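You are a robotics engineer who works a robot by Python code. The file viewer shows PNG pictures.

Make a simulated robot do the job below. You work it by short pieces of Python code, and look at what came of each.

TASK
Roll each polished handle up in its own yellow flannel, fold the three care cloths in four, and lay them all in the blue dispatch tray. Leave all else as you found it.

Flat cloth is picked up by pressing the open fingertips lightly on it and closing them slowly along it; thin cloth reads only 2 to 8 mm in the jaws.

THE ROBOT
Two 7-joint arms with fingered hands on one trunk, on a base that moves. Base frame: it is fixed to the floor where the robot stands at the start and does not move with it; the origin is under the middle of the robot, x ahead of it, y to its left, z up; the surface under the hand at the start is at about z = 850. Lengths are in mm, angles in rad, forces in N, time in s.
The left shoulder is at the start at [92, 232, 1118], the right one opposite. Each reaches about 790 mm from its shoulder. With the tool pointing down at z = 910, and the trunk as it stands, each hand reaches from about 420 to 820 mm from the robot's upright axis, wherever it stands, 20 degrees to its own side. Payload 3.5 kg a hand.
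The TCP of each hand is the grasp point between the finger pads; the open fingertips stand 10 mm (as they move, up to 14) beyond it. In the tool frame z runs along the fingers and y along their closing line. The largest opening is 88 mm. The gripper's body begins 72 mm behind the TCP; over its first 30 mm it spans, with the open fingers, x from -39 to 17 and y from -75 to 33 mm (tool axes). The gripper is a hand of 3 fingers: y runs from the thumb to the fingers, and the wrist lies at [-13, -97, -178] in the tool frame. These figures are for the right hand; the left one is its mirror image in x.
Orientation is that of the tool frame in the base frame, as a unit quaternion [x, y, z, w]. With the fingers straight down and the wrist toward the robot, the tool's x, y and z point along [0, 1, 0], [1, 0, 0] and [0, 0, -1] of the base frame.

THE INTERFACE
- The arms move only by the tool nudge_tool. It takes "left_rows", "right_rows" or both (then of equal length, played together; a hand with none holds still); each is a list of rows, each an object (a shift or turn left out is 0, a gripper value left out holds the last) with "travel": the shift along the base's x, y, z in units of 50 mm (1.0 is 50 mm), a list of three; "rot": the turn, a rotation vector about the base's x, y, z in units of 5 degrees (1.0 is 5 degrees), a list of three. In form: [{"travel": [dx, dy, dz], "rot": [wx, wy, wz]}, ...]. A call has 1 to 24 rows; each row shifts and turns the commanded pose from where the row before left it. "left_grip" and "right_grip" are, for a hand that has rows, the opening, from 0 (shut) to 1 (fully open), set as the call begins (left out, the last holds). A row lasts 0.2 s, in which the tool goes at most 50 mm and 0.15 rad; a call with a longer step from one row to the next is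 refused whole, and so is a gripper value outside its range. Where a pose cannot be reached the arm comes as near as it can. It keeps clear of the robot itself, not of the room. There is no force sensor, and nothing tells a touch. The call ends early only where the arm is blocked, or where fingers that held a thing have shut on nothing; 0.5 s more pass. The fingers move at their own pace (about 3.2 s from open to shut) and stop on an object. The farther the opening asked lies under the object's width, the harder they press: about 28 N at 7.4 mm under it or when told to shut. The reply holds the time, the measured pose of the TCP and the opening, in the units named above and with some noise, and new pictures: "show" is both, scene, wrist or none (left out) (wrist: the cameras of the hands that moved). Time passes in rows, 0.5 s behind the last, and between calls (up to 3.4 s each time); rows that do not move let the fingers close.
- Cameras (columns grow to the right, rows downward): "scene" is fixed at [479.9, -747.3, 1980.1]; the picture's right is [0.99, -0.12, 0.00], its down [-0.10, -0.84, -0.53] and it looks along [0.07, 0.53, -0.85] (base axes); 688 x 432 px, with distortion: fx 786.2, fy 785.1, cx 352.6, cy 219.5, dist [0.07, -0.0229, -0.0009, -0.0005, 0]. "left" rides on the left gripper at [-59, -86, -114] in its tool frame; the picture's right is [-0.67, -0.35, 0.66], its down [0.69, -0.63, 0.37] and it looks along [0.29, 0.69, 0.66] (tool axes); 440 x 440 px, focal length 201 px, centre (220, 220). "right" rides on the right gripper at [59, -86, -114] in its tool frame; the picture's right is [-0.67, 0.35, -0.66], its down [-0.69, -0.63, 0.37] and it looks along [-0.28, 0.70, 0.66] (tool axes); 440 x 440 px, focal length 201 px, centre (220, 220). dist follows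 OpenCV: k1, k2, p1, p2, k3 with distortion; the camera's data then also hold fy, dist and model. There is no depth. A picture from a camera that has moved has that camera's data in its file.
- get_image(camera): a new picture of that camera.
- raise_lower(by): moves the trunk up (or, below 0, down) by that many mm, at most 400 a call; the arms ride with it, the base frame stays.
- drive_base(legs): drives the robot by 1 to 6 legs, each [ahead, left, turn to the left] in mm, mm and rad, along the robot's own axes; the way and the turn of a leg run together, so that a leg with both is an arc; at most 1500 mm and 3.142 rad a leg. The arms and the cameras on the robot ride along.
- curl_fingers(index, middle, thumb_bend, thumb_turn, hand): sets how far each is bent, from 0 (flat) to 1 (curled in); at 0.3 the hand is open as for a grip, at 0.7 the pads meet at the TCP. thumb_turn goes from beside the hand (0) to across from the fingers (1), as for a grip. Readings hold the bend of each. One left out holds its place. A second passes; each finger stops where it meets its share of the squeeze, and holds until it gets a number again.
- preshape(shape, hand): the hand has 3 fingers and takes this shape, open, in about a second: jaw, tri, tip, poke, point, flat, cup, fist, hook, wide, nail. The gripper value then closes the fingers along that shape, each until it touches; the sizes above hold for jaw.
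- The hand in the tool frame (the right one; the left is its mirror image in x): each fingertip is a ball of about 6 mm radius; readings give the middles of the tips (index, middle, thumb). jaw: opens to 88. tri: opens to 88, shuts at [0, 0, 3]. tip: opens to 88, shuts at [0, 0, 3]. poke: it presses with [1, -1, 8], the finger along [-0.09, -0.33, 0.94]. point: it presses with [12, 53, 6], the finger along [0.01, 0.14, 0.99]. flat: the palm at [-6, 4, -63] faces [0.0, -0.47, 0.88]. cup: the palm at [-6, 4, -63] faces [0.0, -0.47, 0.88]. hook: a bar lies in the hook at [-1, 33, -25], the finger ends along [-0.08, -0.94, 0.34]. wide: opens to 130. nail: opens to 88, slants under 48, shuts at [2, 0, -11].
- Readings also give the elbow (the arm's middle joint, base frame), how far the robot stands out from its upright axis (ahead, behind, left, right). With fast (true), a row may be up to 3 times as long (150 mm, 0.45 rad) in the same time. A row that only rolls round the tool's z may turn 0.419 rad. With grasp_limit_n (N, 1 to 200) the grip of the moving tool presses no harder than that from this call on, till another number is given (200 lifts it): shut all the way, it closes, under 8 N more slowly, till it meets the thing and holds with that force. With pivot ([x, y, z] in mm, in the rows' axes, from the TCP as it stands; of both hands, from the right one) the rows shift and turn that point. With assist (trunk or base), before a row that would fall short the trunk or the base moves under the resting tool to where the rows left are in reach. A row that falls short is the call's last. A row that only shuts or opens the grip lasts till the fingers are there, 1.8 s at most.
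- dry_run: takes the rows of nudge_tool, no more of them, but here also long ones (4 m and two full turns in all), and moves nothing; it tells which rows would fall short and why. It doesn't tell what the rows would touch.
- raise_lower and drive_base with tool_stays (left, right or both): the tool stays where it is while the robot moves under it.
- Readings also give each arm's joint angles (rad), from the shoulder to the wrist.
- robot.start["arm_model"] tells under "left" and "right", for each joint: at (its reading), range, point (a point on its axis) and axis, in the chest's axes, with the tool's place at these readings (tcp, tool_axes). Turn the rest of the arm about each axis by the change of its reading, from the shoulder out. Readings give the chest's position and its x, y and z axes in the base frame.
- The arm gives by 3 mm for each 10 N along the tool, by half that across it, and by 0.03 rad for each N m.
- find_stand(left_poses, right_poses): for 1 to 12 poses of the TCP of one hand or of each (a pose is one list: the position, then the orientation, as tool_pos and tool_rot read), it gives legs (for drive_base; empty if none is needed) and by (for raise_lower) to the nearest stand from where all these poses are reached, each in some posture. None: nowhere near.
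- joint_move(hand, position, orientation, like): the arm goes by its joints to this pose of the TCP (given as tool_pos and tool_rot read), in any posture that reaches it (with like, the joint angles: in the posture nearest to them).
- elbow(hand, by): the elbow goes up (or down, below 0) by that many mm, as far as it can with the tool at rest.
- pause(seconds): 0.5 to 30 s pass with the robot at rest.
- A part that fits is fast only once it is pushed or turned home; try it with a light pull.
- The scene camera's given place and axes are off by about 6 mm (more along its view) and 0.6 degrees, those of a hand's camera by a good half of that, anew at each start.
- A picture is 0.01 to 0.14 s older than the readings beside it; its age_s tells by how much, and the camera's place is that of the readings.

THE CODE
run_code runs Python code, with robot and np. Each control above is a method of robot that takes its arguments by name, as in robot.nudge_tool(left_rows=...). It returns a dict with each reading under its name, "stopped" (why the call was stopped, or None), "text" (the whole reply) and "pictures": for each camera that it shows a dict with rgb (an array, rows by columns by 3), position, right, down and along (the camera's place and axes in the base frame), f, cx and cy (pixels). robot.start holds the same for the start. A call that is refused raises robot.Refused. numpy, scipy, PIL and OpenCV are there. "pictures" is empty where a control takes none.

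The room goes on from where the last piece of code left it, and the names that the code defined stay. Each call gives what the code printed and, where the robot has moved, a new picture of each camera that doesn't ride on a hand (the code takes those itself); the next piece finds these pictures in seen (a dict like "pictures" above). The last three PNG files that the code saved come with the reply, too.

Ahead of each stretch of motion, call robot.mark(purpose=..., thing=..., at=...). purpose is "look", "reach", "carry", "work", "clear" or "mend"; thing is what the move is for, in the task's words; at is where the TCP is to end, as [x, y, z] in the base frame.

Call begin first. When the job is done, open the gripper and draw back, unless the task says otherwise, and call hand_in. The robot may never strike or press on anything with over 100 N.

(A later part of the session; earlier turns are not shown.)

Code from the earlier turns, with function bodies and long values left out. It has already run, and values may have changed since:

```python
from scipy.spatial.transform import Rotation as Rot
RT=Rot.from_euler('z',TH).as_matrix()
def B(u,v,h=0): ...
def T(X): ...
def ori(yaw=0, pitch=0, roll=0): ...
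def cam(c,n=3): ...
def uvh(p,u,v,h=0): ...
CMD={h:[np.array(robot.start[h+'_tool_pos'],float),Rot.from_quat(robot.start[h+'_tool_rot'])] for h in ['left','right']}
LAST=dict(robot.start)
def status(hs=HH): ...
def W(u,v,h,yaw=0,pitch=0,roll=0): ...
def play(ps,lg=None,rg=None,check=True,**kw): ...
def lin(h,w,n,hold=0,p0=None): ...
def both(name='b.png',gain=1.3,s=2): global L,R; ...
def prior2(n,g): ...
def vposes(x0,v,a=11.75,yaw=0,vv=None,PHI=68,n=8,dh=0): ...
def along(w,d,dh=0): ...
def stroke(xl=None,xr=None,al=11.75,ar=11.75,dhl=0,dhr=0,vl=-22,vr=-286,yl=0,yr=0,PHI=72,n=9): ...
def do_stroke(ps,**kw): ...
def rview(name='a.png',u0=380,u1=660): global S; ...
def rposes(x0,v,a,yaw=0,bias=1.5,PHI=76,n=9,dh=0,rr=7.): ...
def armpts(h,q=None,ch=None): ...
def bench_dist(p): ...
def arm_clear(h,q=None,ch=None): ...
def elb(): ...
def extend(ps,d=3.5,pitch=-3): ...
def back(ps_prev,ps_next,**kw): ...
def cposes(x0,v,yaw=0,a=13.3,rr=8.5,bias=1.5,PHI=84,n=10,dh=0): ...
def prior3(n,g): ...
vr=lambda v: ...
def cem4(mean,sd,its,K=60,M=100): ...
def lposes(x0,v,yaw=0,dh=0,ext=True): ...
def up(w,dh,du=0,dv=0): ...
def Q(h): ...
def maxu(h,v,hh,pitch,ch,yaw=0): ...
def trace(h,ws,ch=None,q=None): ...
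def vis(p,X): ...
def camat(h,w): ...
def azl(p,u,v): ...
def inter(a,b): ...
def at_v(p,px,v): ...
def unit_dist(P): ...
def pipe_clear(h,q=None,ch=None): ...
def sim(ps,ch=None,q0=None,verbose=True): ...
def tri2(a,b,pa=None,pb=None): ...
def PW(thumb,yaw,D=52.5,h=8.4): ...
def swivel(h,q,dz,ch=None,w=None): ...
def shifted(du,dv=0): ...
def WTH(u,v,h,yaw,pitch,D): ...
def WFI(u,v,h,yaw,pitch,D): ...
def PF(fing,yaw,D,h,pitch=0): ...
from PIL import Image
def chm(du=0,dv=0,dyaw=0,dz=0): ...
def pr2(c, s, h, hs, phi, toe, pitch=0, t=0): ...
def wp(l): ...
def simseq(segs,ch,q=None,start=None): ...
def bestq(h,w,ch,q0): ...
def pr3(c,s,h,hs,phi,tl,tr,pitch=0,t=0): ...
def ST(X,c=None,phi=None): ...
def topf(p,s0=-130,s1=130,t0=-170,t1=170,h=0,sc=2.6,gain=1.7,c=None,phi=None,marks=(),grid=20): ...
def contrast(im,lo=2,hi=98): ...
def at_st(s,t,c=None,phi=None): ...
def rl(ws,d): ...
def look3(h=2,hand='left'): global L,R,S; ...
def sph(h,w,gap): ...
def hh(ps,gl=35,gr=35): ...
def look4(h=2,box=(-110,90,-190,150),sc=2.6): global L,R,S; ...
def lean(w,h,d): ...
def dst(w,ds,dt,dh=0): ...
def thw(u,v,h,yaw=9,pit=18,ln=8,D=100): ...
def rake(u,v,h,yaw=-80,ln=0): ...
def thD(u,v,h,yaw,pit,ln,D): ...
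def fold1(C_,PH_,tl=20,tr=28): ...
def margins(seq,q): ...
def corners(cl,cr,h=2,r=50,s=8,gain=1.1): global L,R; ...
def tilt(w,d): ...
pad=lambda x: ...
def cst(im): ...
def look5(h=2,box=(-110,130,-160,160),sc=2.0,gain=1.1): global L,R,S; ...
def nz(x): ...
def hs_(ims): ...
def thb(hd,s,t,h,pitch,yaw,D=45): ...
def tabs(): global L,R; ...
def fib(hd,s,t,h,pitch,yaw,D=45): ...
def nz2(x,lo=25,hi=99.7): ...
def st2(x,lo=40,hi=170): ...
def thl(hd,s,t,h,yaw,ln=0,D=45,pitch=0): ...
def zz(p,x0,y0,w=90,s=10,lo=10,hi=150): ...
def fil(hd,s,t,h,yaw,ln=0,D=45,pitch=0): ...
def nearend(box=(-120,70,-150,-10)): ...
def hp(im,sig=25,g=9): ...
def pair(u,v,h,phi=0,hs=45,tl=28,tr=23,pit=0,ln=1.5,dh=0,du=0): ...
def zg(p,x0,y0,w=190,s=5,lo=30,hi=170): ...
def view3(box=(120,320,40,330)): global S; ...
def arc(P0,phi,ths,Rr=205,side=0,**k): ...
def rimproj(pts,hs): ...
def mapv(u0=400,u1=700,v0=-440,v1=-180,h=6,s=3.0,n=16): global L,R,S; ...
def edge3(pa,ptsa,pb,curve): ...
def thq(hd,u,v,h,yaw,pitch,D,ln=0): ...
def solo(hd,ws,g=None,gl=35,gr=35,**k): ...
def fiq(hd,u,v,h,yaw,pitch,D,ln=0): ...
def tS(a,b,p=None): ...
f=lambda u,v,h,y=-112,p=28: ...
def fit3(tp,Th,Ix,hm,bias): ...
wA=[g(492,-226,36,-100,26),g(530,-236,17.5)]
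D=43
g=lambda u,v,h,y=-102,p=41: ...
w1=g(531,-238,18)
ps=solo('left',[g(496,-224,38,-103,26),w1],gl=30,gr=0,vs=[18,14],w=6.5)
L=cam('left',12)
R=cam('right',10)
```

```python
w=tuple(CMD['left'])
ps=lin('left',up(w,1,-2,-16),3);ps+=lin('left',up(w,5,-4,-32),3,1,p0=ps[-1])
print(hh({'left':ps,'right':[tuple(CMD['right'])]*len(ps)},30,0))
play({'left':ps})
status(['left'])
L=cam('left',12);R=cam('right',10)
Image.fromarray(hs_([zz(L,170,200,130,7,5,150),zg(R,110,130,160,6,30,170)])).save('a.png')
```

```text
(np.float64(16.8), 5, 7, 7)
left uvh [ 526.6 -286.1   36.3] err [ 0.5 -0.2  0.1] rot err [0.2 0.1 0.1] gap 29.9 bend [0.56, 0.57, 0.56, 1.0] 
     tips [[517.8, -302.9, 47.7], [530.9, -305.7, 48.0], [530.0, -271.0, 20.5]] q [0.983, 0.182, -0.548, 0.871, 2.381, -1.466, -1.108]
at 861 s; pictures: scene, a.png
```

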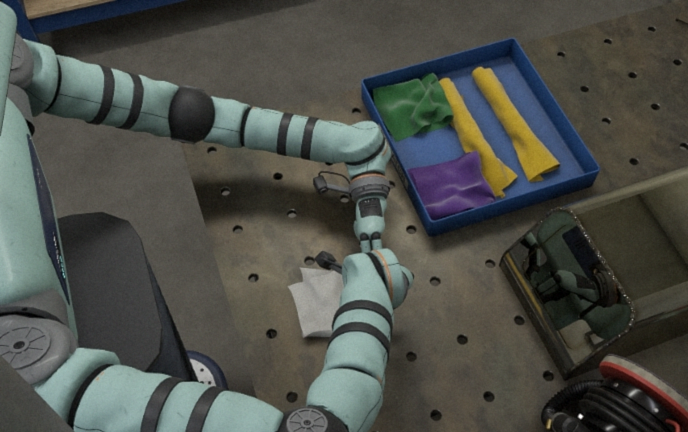

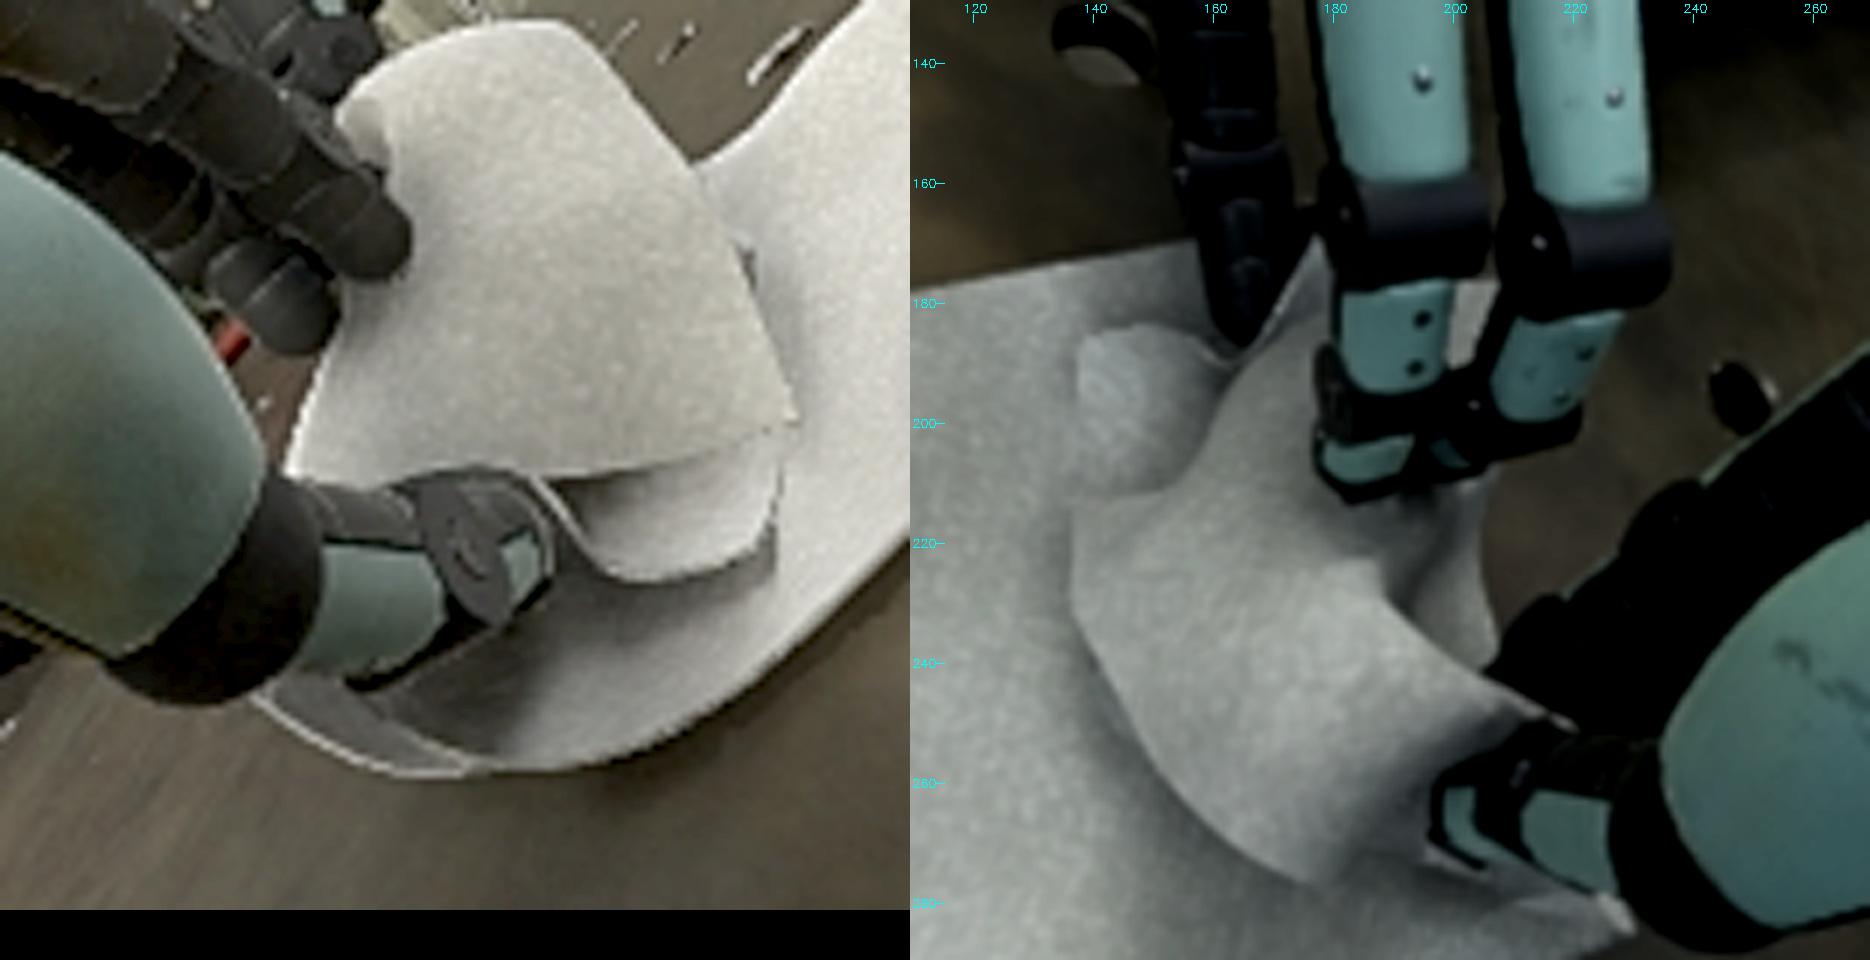

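```python
w=tuple(CMD['left']);w1=(w[0]+w[1].apply([0,-5,2.5]),w[1])
play({'left':lin('left',w1,5,2)},lg=0)
status(['left'])
L=cam('left',12);R=cam('right',10)
Image.fromarray(hs_([zz(L,170,200,130,7,5,150),zg(R,110,130,160,6,30,170)])).save('a.png')
```

```text
left uvh [ 527.4 -284.2   31.2] err [ 0.9 -0.4  0.2] rot err [0.2 0.1 0.1] gap 0.0 bend [0.71, 0.72, 0.7, 1.0] 
     tips [[521.0, -286.3, 30.3], [536.0, -287.1, 27.5], [527.5, -281.6, 24.6]] q [0.983, 0.176, -0.543, 0.846, 2.386, -1.477, -1.126]
at 864 s; pictures: scene, a.png
```

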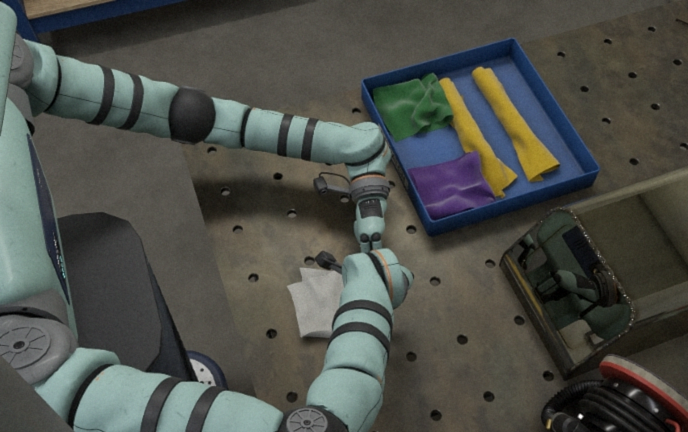

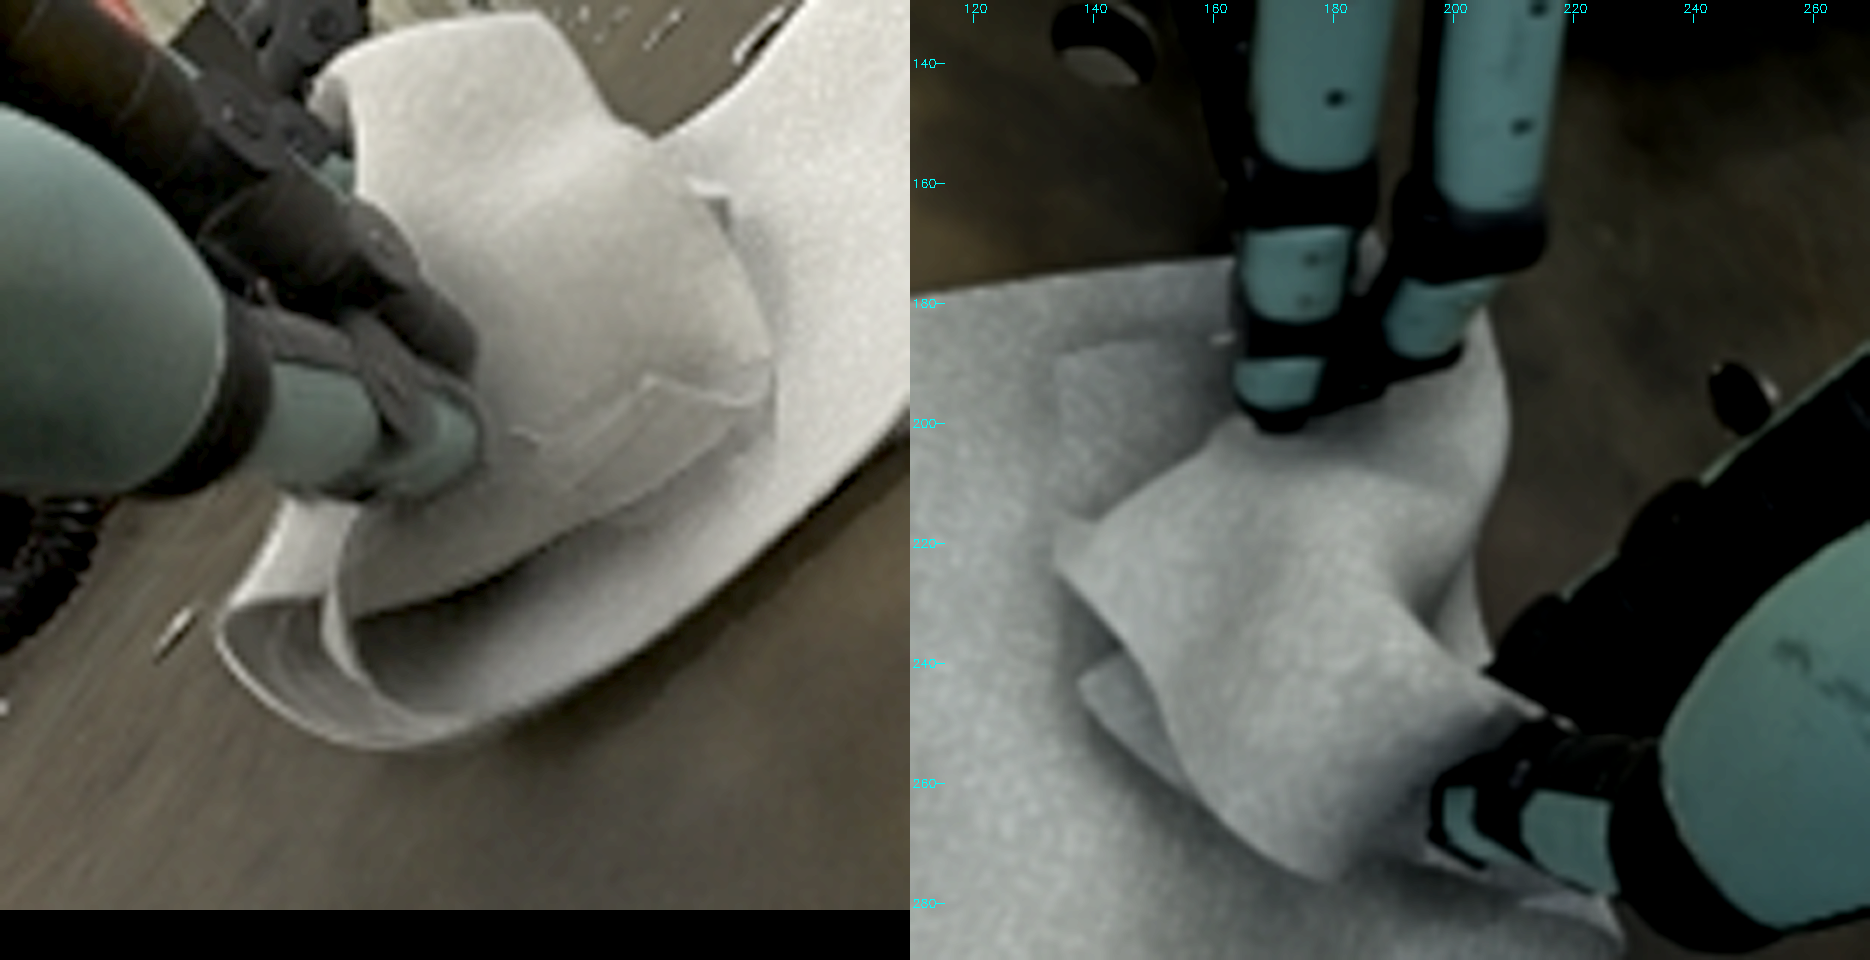

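```python
L=cam('left',16);R=cam('right',10)
Image.fromarray(hs_([zz(L,170,200,130,7,5,150),zg(R,110,130,160,6,30,170)])).save('a.png');both('b.png',gain=1.2)
```

```text
at 868 s; pictures: a.png, b.png
```

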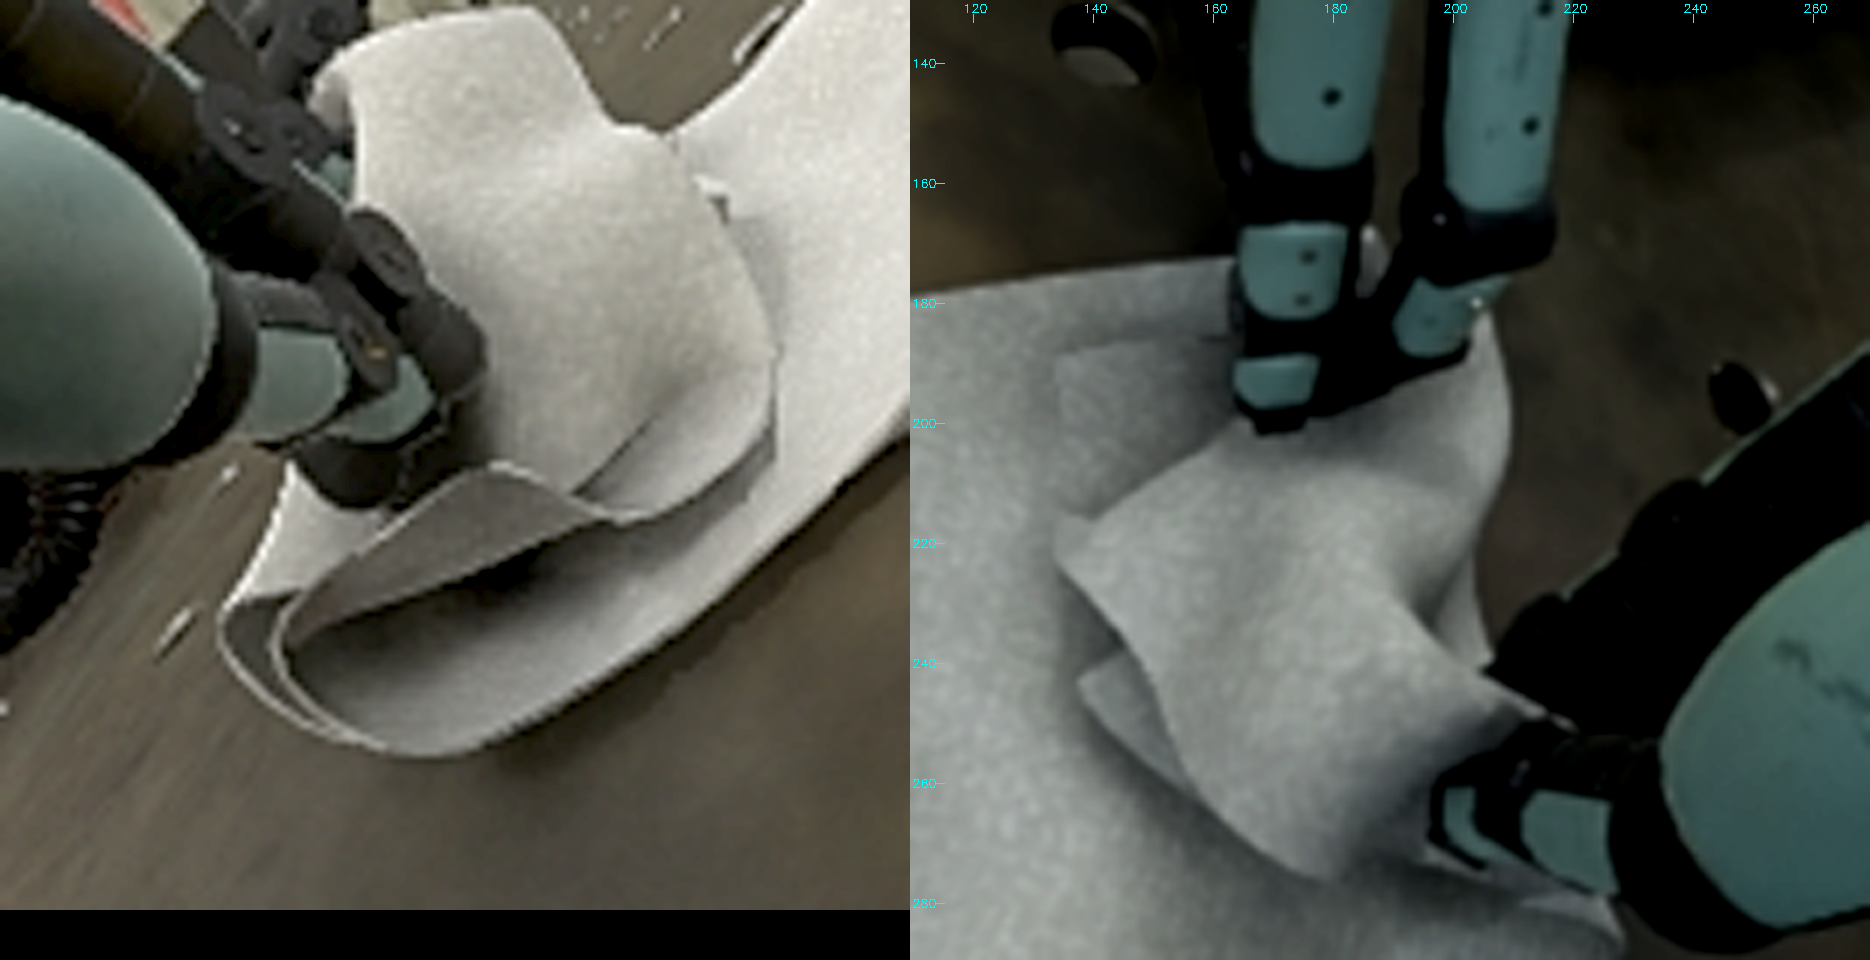

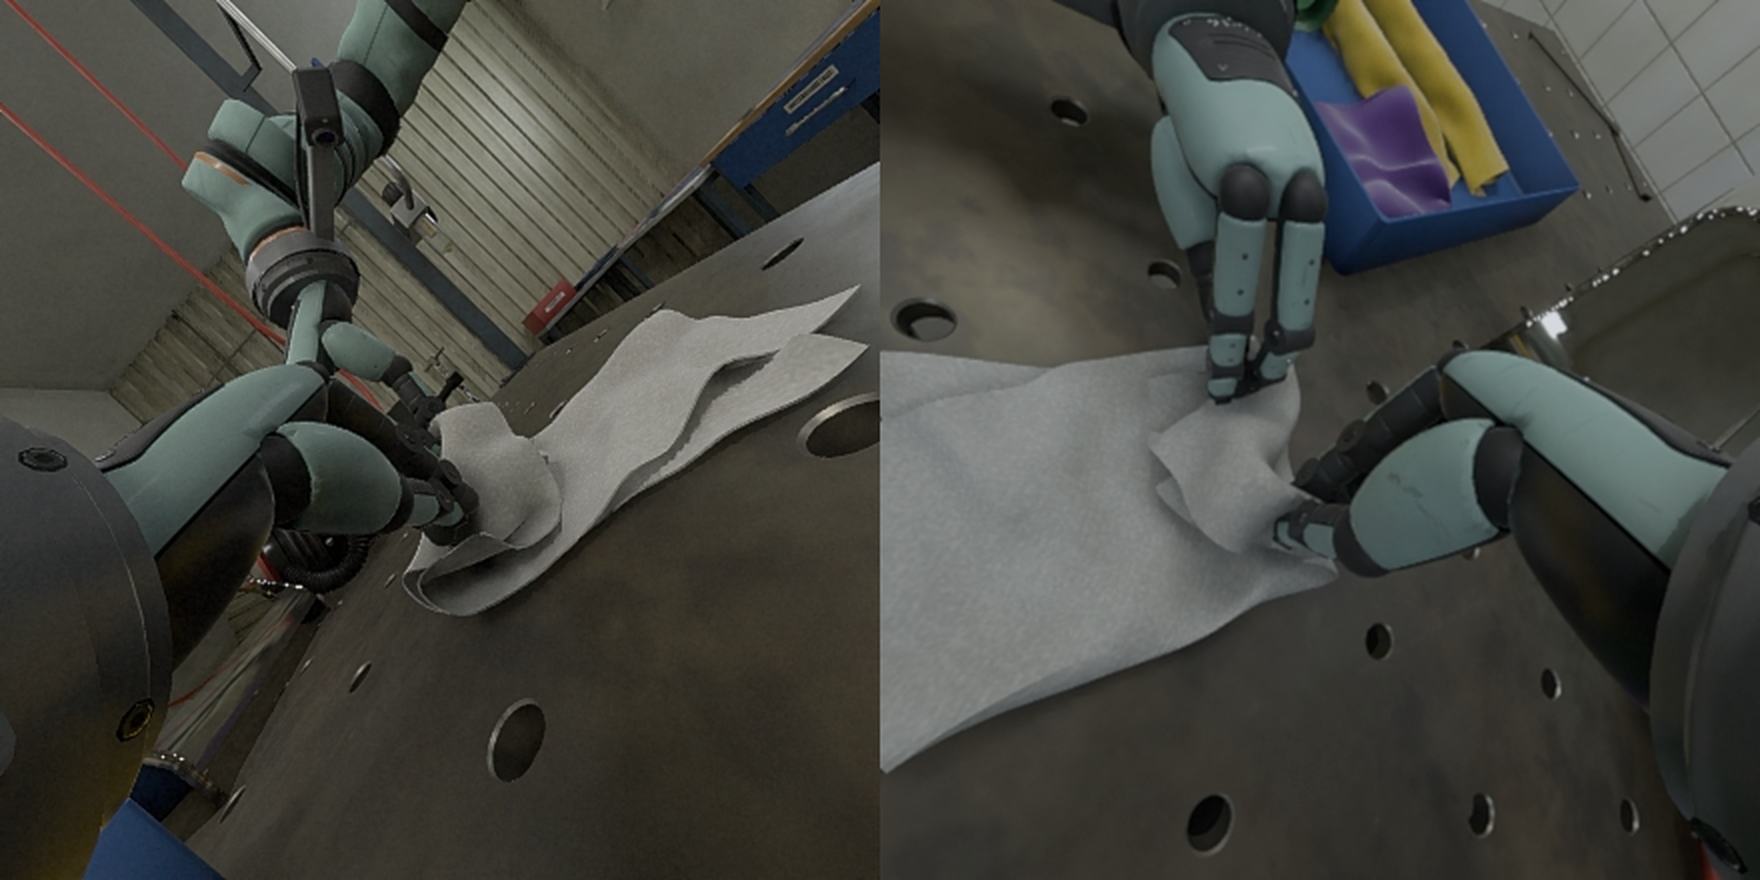

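```python
def thz(u,v,h,yaw,pitch,D,ln=0,hd='left'):
    r=lean((0,ori(yaw,pitch)),hd,ln)[1]
    return (B(u,v,h)-r.apply([0,-D/2,2.8]),r)
w=tuple(CMD['left'])
for y,ln in [(-28,0),(-20,6),(-15,8),(-10,8)]:
    w1=thz(491,-260,40,y,0,45,ln);w2=thz(491,-262,8,y,0,45,ln)
    ps=solo('left',[up(w,18,-3,10),W(512,-258,58,-65,18),w1,w2],gl=32,gr=0,vs=[10,14,14,10],w=7.5)
print(T(w[0]+w[1].apply([0,0,0])),[T(w1[0]+w1[1].apply(t)).round() for t in ([-5,22,3],[9,22,3],[0,-22,3])])
```

```text
hh (np.float64(14.7), 17, 5, 5)
left 21 err 0 margin 0.48 bench 107 pipe 581 dq 0.28 q [ 0.94  0.21 -0.87  1.59  0.86 -1.62  1.18] elbow [310.  38. 128.]
hh (np.float64(18.9), 17, 0, 0)
left 22 err 0 margin 0.48 bench 107 pipe 590 dq 0.28 q [ 0.88  0.2  -0.82  1.6   0.83 -1.63  1.3 ] elbow [300.  39. 116.]
hh (np.float64(14.4), 18, 0, 0)
left 23 err 0 margin 0.48 bench 107 pipe 592 dq 0.27 q [ 0.85  0.18 -0.79  1.61  0.79 -1.66  1.38] elbow [293.  35. 109.]
hh (np.float64(7.8), 18, 0, 0)
left 24 err 0 margin 0.48 bench 105 pipe 588 dq 0.27 q [ 0.84  0.14 -0.77  1.61  0.74 -1.73  1.46] elbow [287.  27. 104.]
[ 526.57 -283.77   31.  ] [array([ 534., -273.,   40.]), array([ 536., -259.,   39.]), array([ 491., -260.,   40.])]
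at 868 s; pictures: none, as the robot has not moved
```

```python
w1=thz(491,-260,42,-22,0,45,3)
robot.mark(purpose='reach',thing='white care cloth',at=thz(491,-262,8,-22,0,45,3)[0].round().tolist())
ps=solo('left',[up(w,18,-3,10),W(512,-258,58,-65,18),w1],gl=32,gr=0,vs=[10,14,14],w=7.5)
play({'left':ps['left'][:2]})
play({'left':ps['left'][2:]},lg=32)
status(['left'])
mapv(380,640,-420,-160,h=8,s=3.2,n=12)
```

```text
hh (np.float64(18.2), 17, 0, 0)
left 18 err 0 margin 0.48 bench 107 pipe 585 dq 0.28 q [ 0.93  0.18 -0.77  1.65  0.9  -1.78  1.3 ] elbow [309.  31. 126.]
left uvh [ 512.3 -268.1   45.5] err [0.4 0.2 0.7] rot err [0.1 0.1 0. ] gap 30.7 bend [0.55, 0.55, 0.56, 1.0] 
     tips [[530.6, -282.0, 41.7], [535.7, -267.7, 41.1], [490.5, -260.1, 42.6]] q [0.962, 0.218, -0.813, 1.665, 0.939, -1.773, 1.346]
at 872 s; pictures: scene, c.png, a.png, b.png
```

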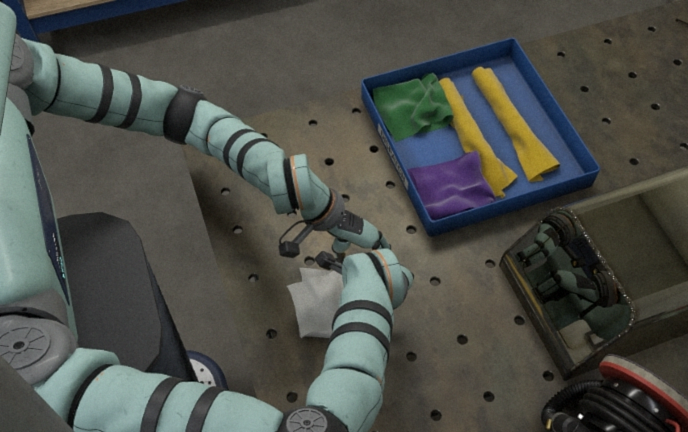

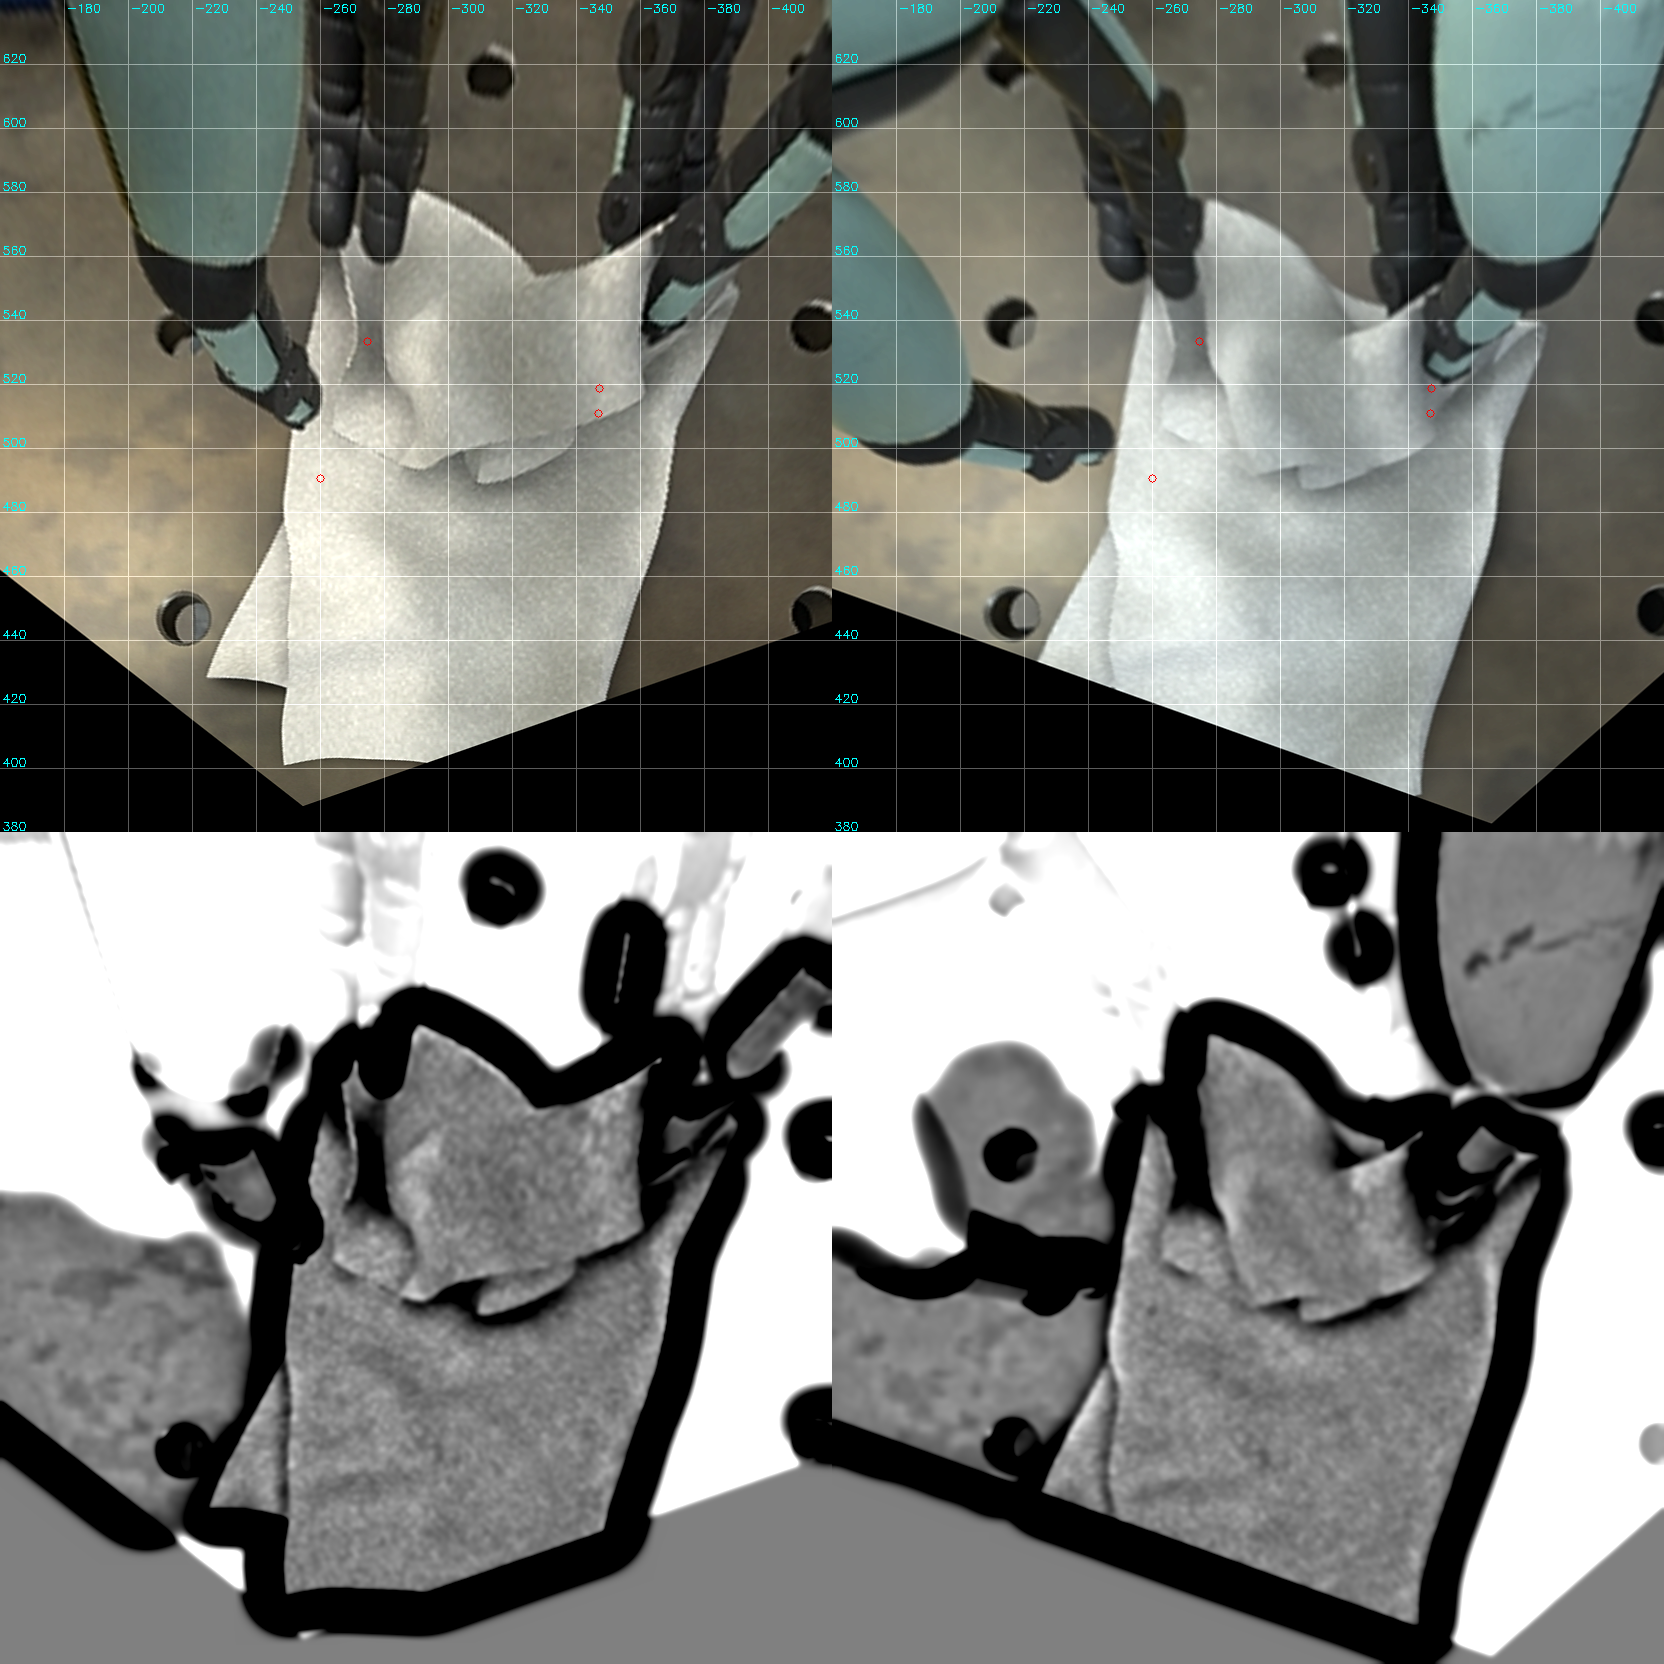

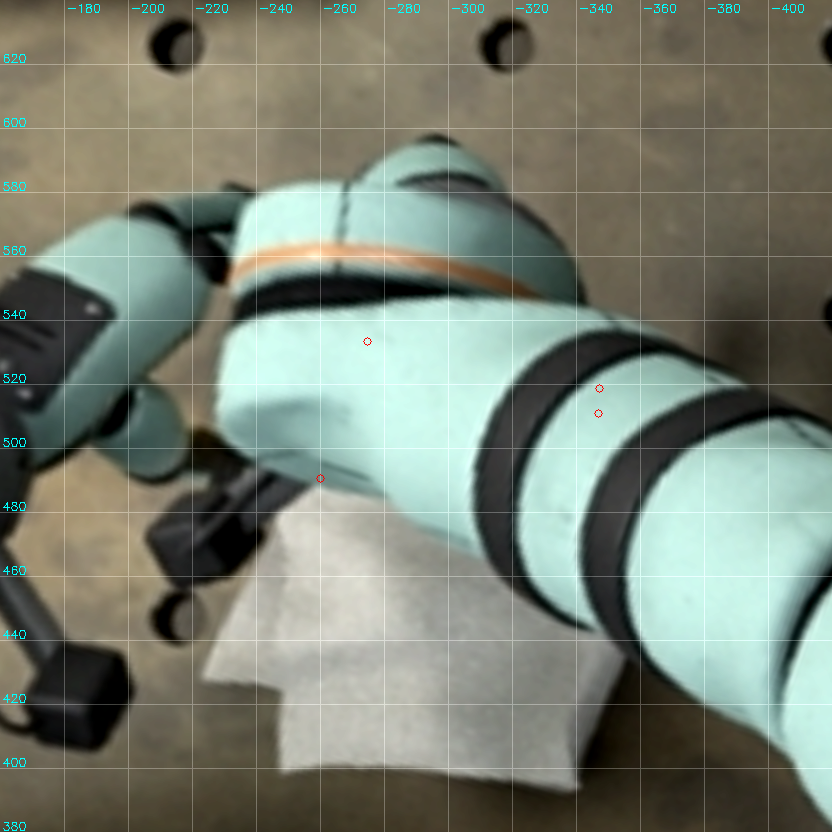

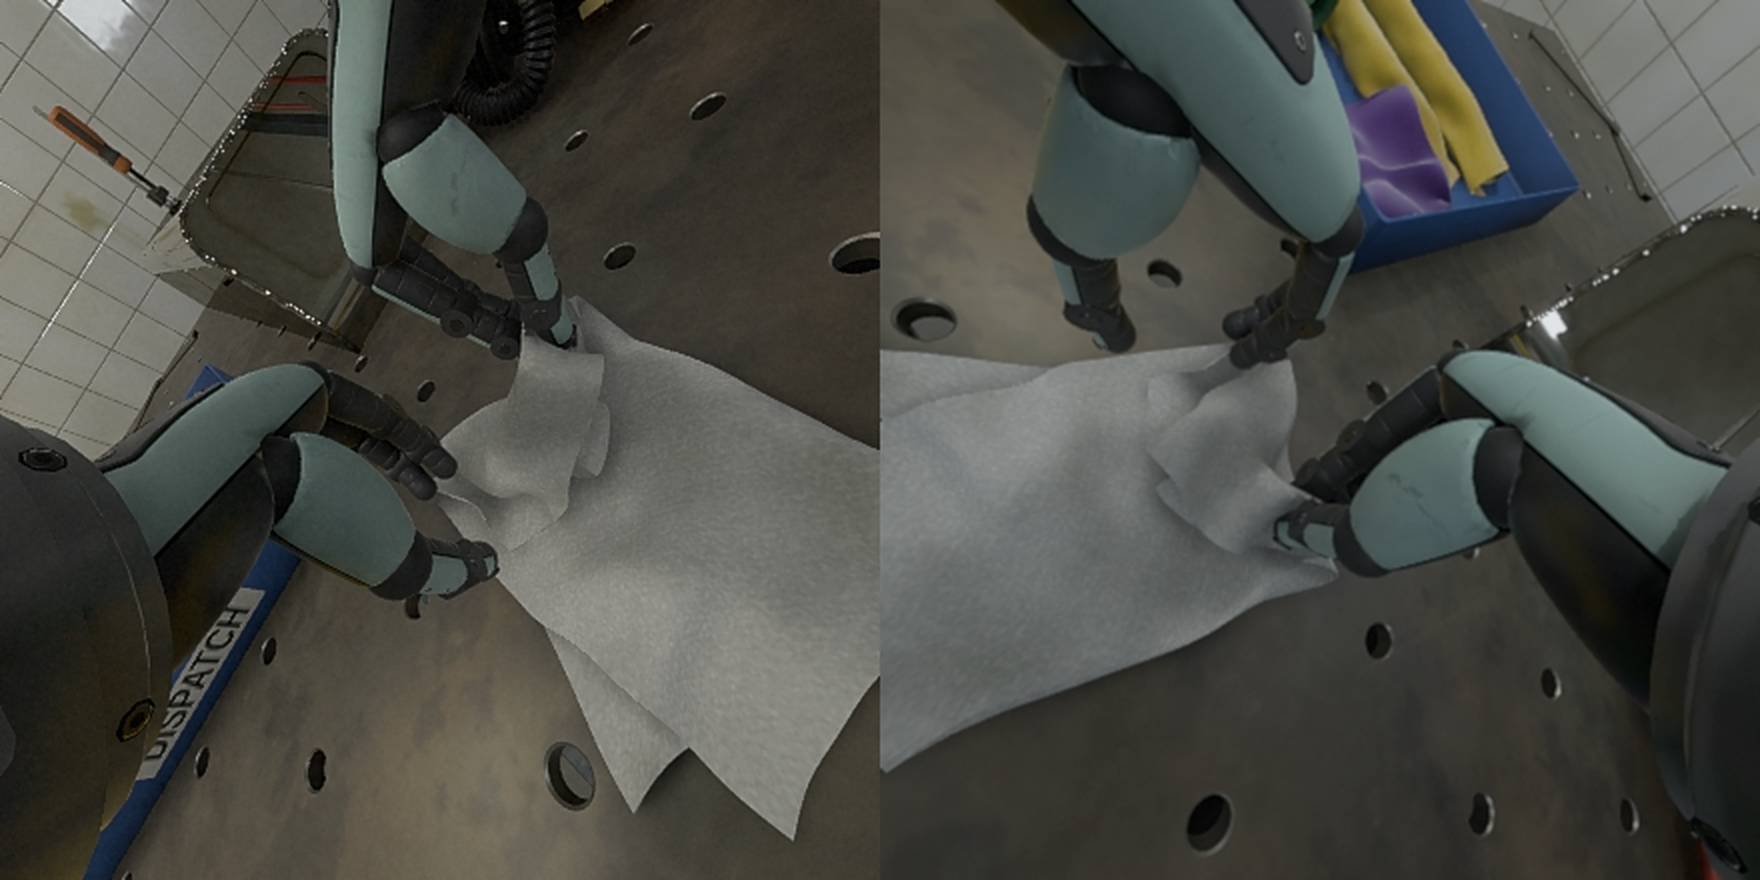

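```python
Image.fromarray(hs_([zg(L,205,160,130,7,40,170),zg(R,120,160,130,7,40,170)])).save('a.png')
print('A',tri2((283.5,253.5),(135,224)),'bump',tri2((299,238.5),(138.5,242.5)),'B',tri2((255.5,275.5),(134,190)),'tab',tri2((302,177),(178,276)))
wr=tuple(CMD['right'])
def rot_about(w,axis,deg): return (w[0],Rot.from_rotvec(RT@np.array(axis,float)*np.radians(deg))*w[1])
for dy,dl,dv in [(0,0,0),(0,10,-10),(12,10,-12),(0,18,-12)]:
    r_=up(rot_about(rot_about(wr,[0,0,1],dy),[1,0,0],dl),0,0,dv)
    print(dy,dl,dv,T(r_[0]+r_[1].apply([0,0,-100])).round(),[hh({'left':[thz(483,v,8,y,0,45,2)],'right':[r_]},32,0) for v,y in [(-276,-15),(-282,-10),(-278,-22)]])
```

```text
A (array([ 493. , -291.9,    8.8]), 0.3) bump (array([ 487.3, -307.7,   11.5]), 0.8) B (array([ 507.3, -263.1,    5. ]), 0.5) tab (array([ 492.3, -343.6,   43.2]), 0.4)
0 0 0 [ 545. -347.  141.] [(np.float64(21.8), 0, 5, 5), (np.float64(13.4), 0, 4, 0), (np.float64(15.3), 0, 5, 5)]
0 10 -10 [ 545. -374.  139.] [(np.float64(35.5), 0, 5, 5), (np.float64(34.8), 0, 5, 5), (np.float64(28.0), 0, 5, 5)]
12 10 -12 [ 545. -371.  140.] [(np.float64(29.9), 0, 5, 5), (np.float64(29.3), 0, 5, 5), (np.float64(22.6), 0, 5, 5)]
0 18 -12 [ 545. -389.  136.] [(np.float64(40.5), 0, 5, 7), (np.float64(40.4), 0, 5, 7), (np.float64(30.7), 0, 5, 7)]
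at 872 s; pictures: a.png
```

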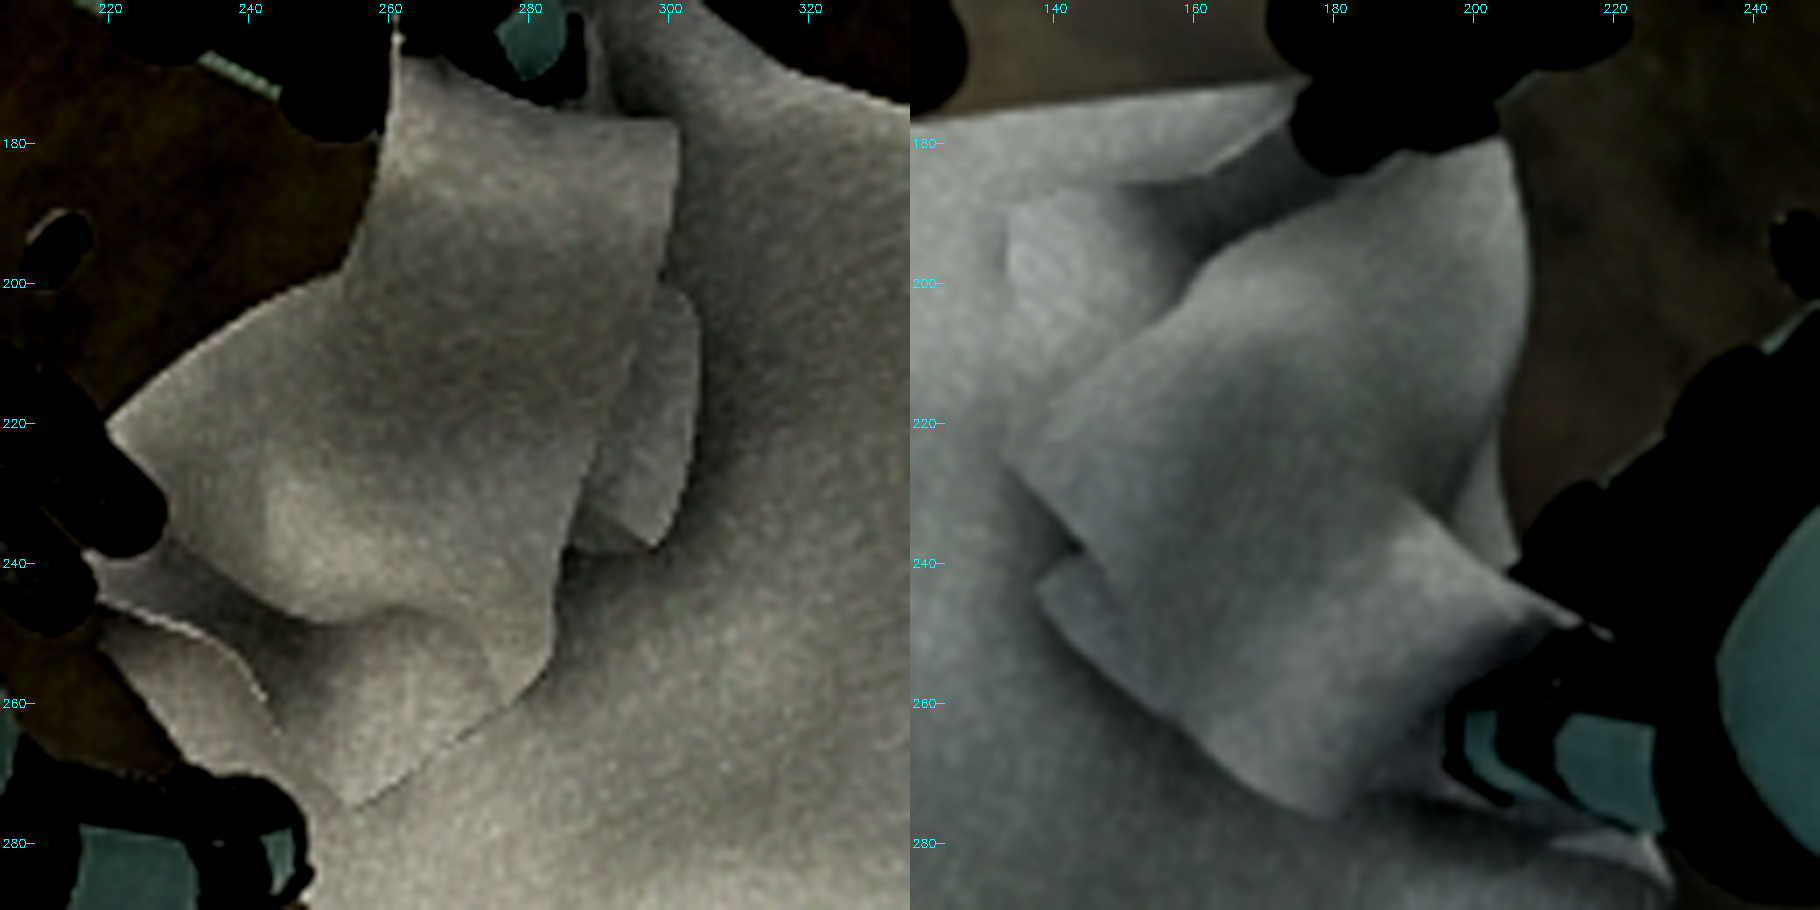

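```python
w2=thz(491,-267,5.2,-14,0.5,44,1)
ps=solo('left',[up(w2,14),w2],gl=31,gr=0,vs=[12,6])
print([T(w2[0]+w2[1].apply(t)).round(1) for t in LAST['left_fingertips']])
robot.mark(purpose='reach',thing='white care cloth',at=w2[0].round().tolist())
play({'left':ps['left']+[w2]})
status(['left'])
L=cam('left',8);R=cam('right',8)
Image.fromarray(hs_([zg(L,190,180,130,7,20,170),zg(R,100,140,130,7,20,170)])).save('a.png')
```

```text
hh (np.float64(16.0), 0, 0, 0)
left 6 err 0 margin 0.56 bench 127 pipe 570 dq 0.08 q [ 0.94  0.17 -0.9   1.57  0.79 -1.75  1.49] elbow [309.  25. 127.]
[array([ 532.5, -283.4,    4.4]), array([ 535.5, -268.5,    4.3]), array([ 489.7, -267.3,    5. ])]
left uvh [ 512.5 -272.3   10.9] err [ 0.2 -0.   2.7] rot err [-0.3 -0.2  0.1] gap 30.6 bend [0.55, 0.56, 0.56, 1.0] 
     tips [[532.7, -283.5, 7.2], [535.5, -268.4, 7.8], [489.9, -267.4, 7.6]] q [0.974, 0.204, -0.941, 1.593, 0.827, -1.747, 1.541]
at 874 s; pictures: scene, a.png
```

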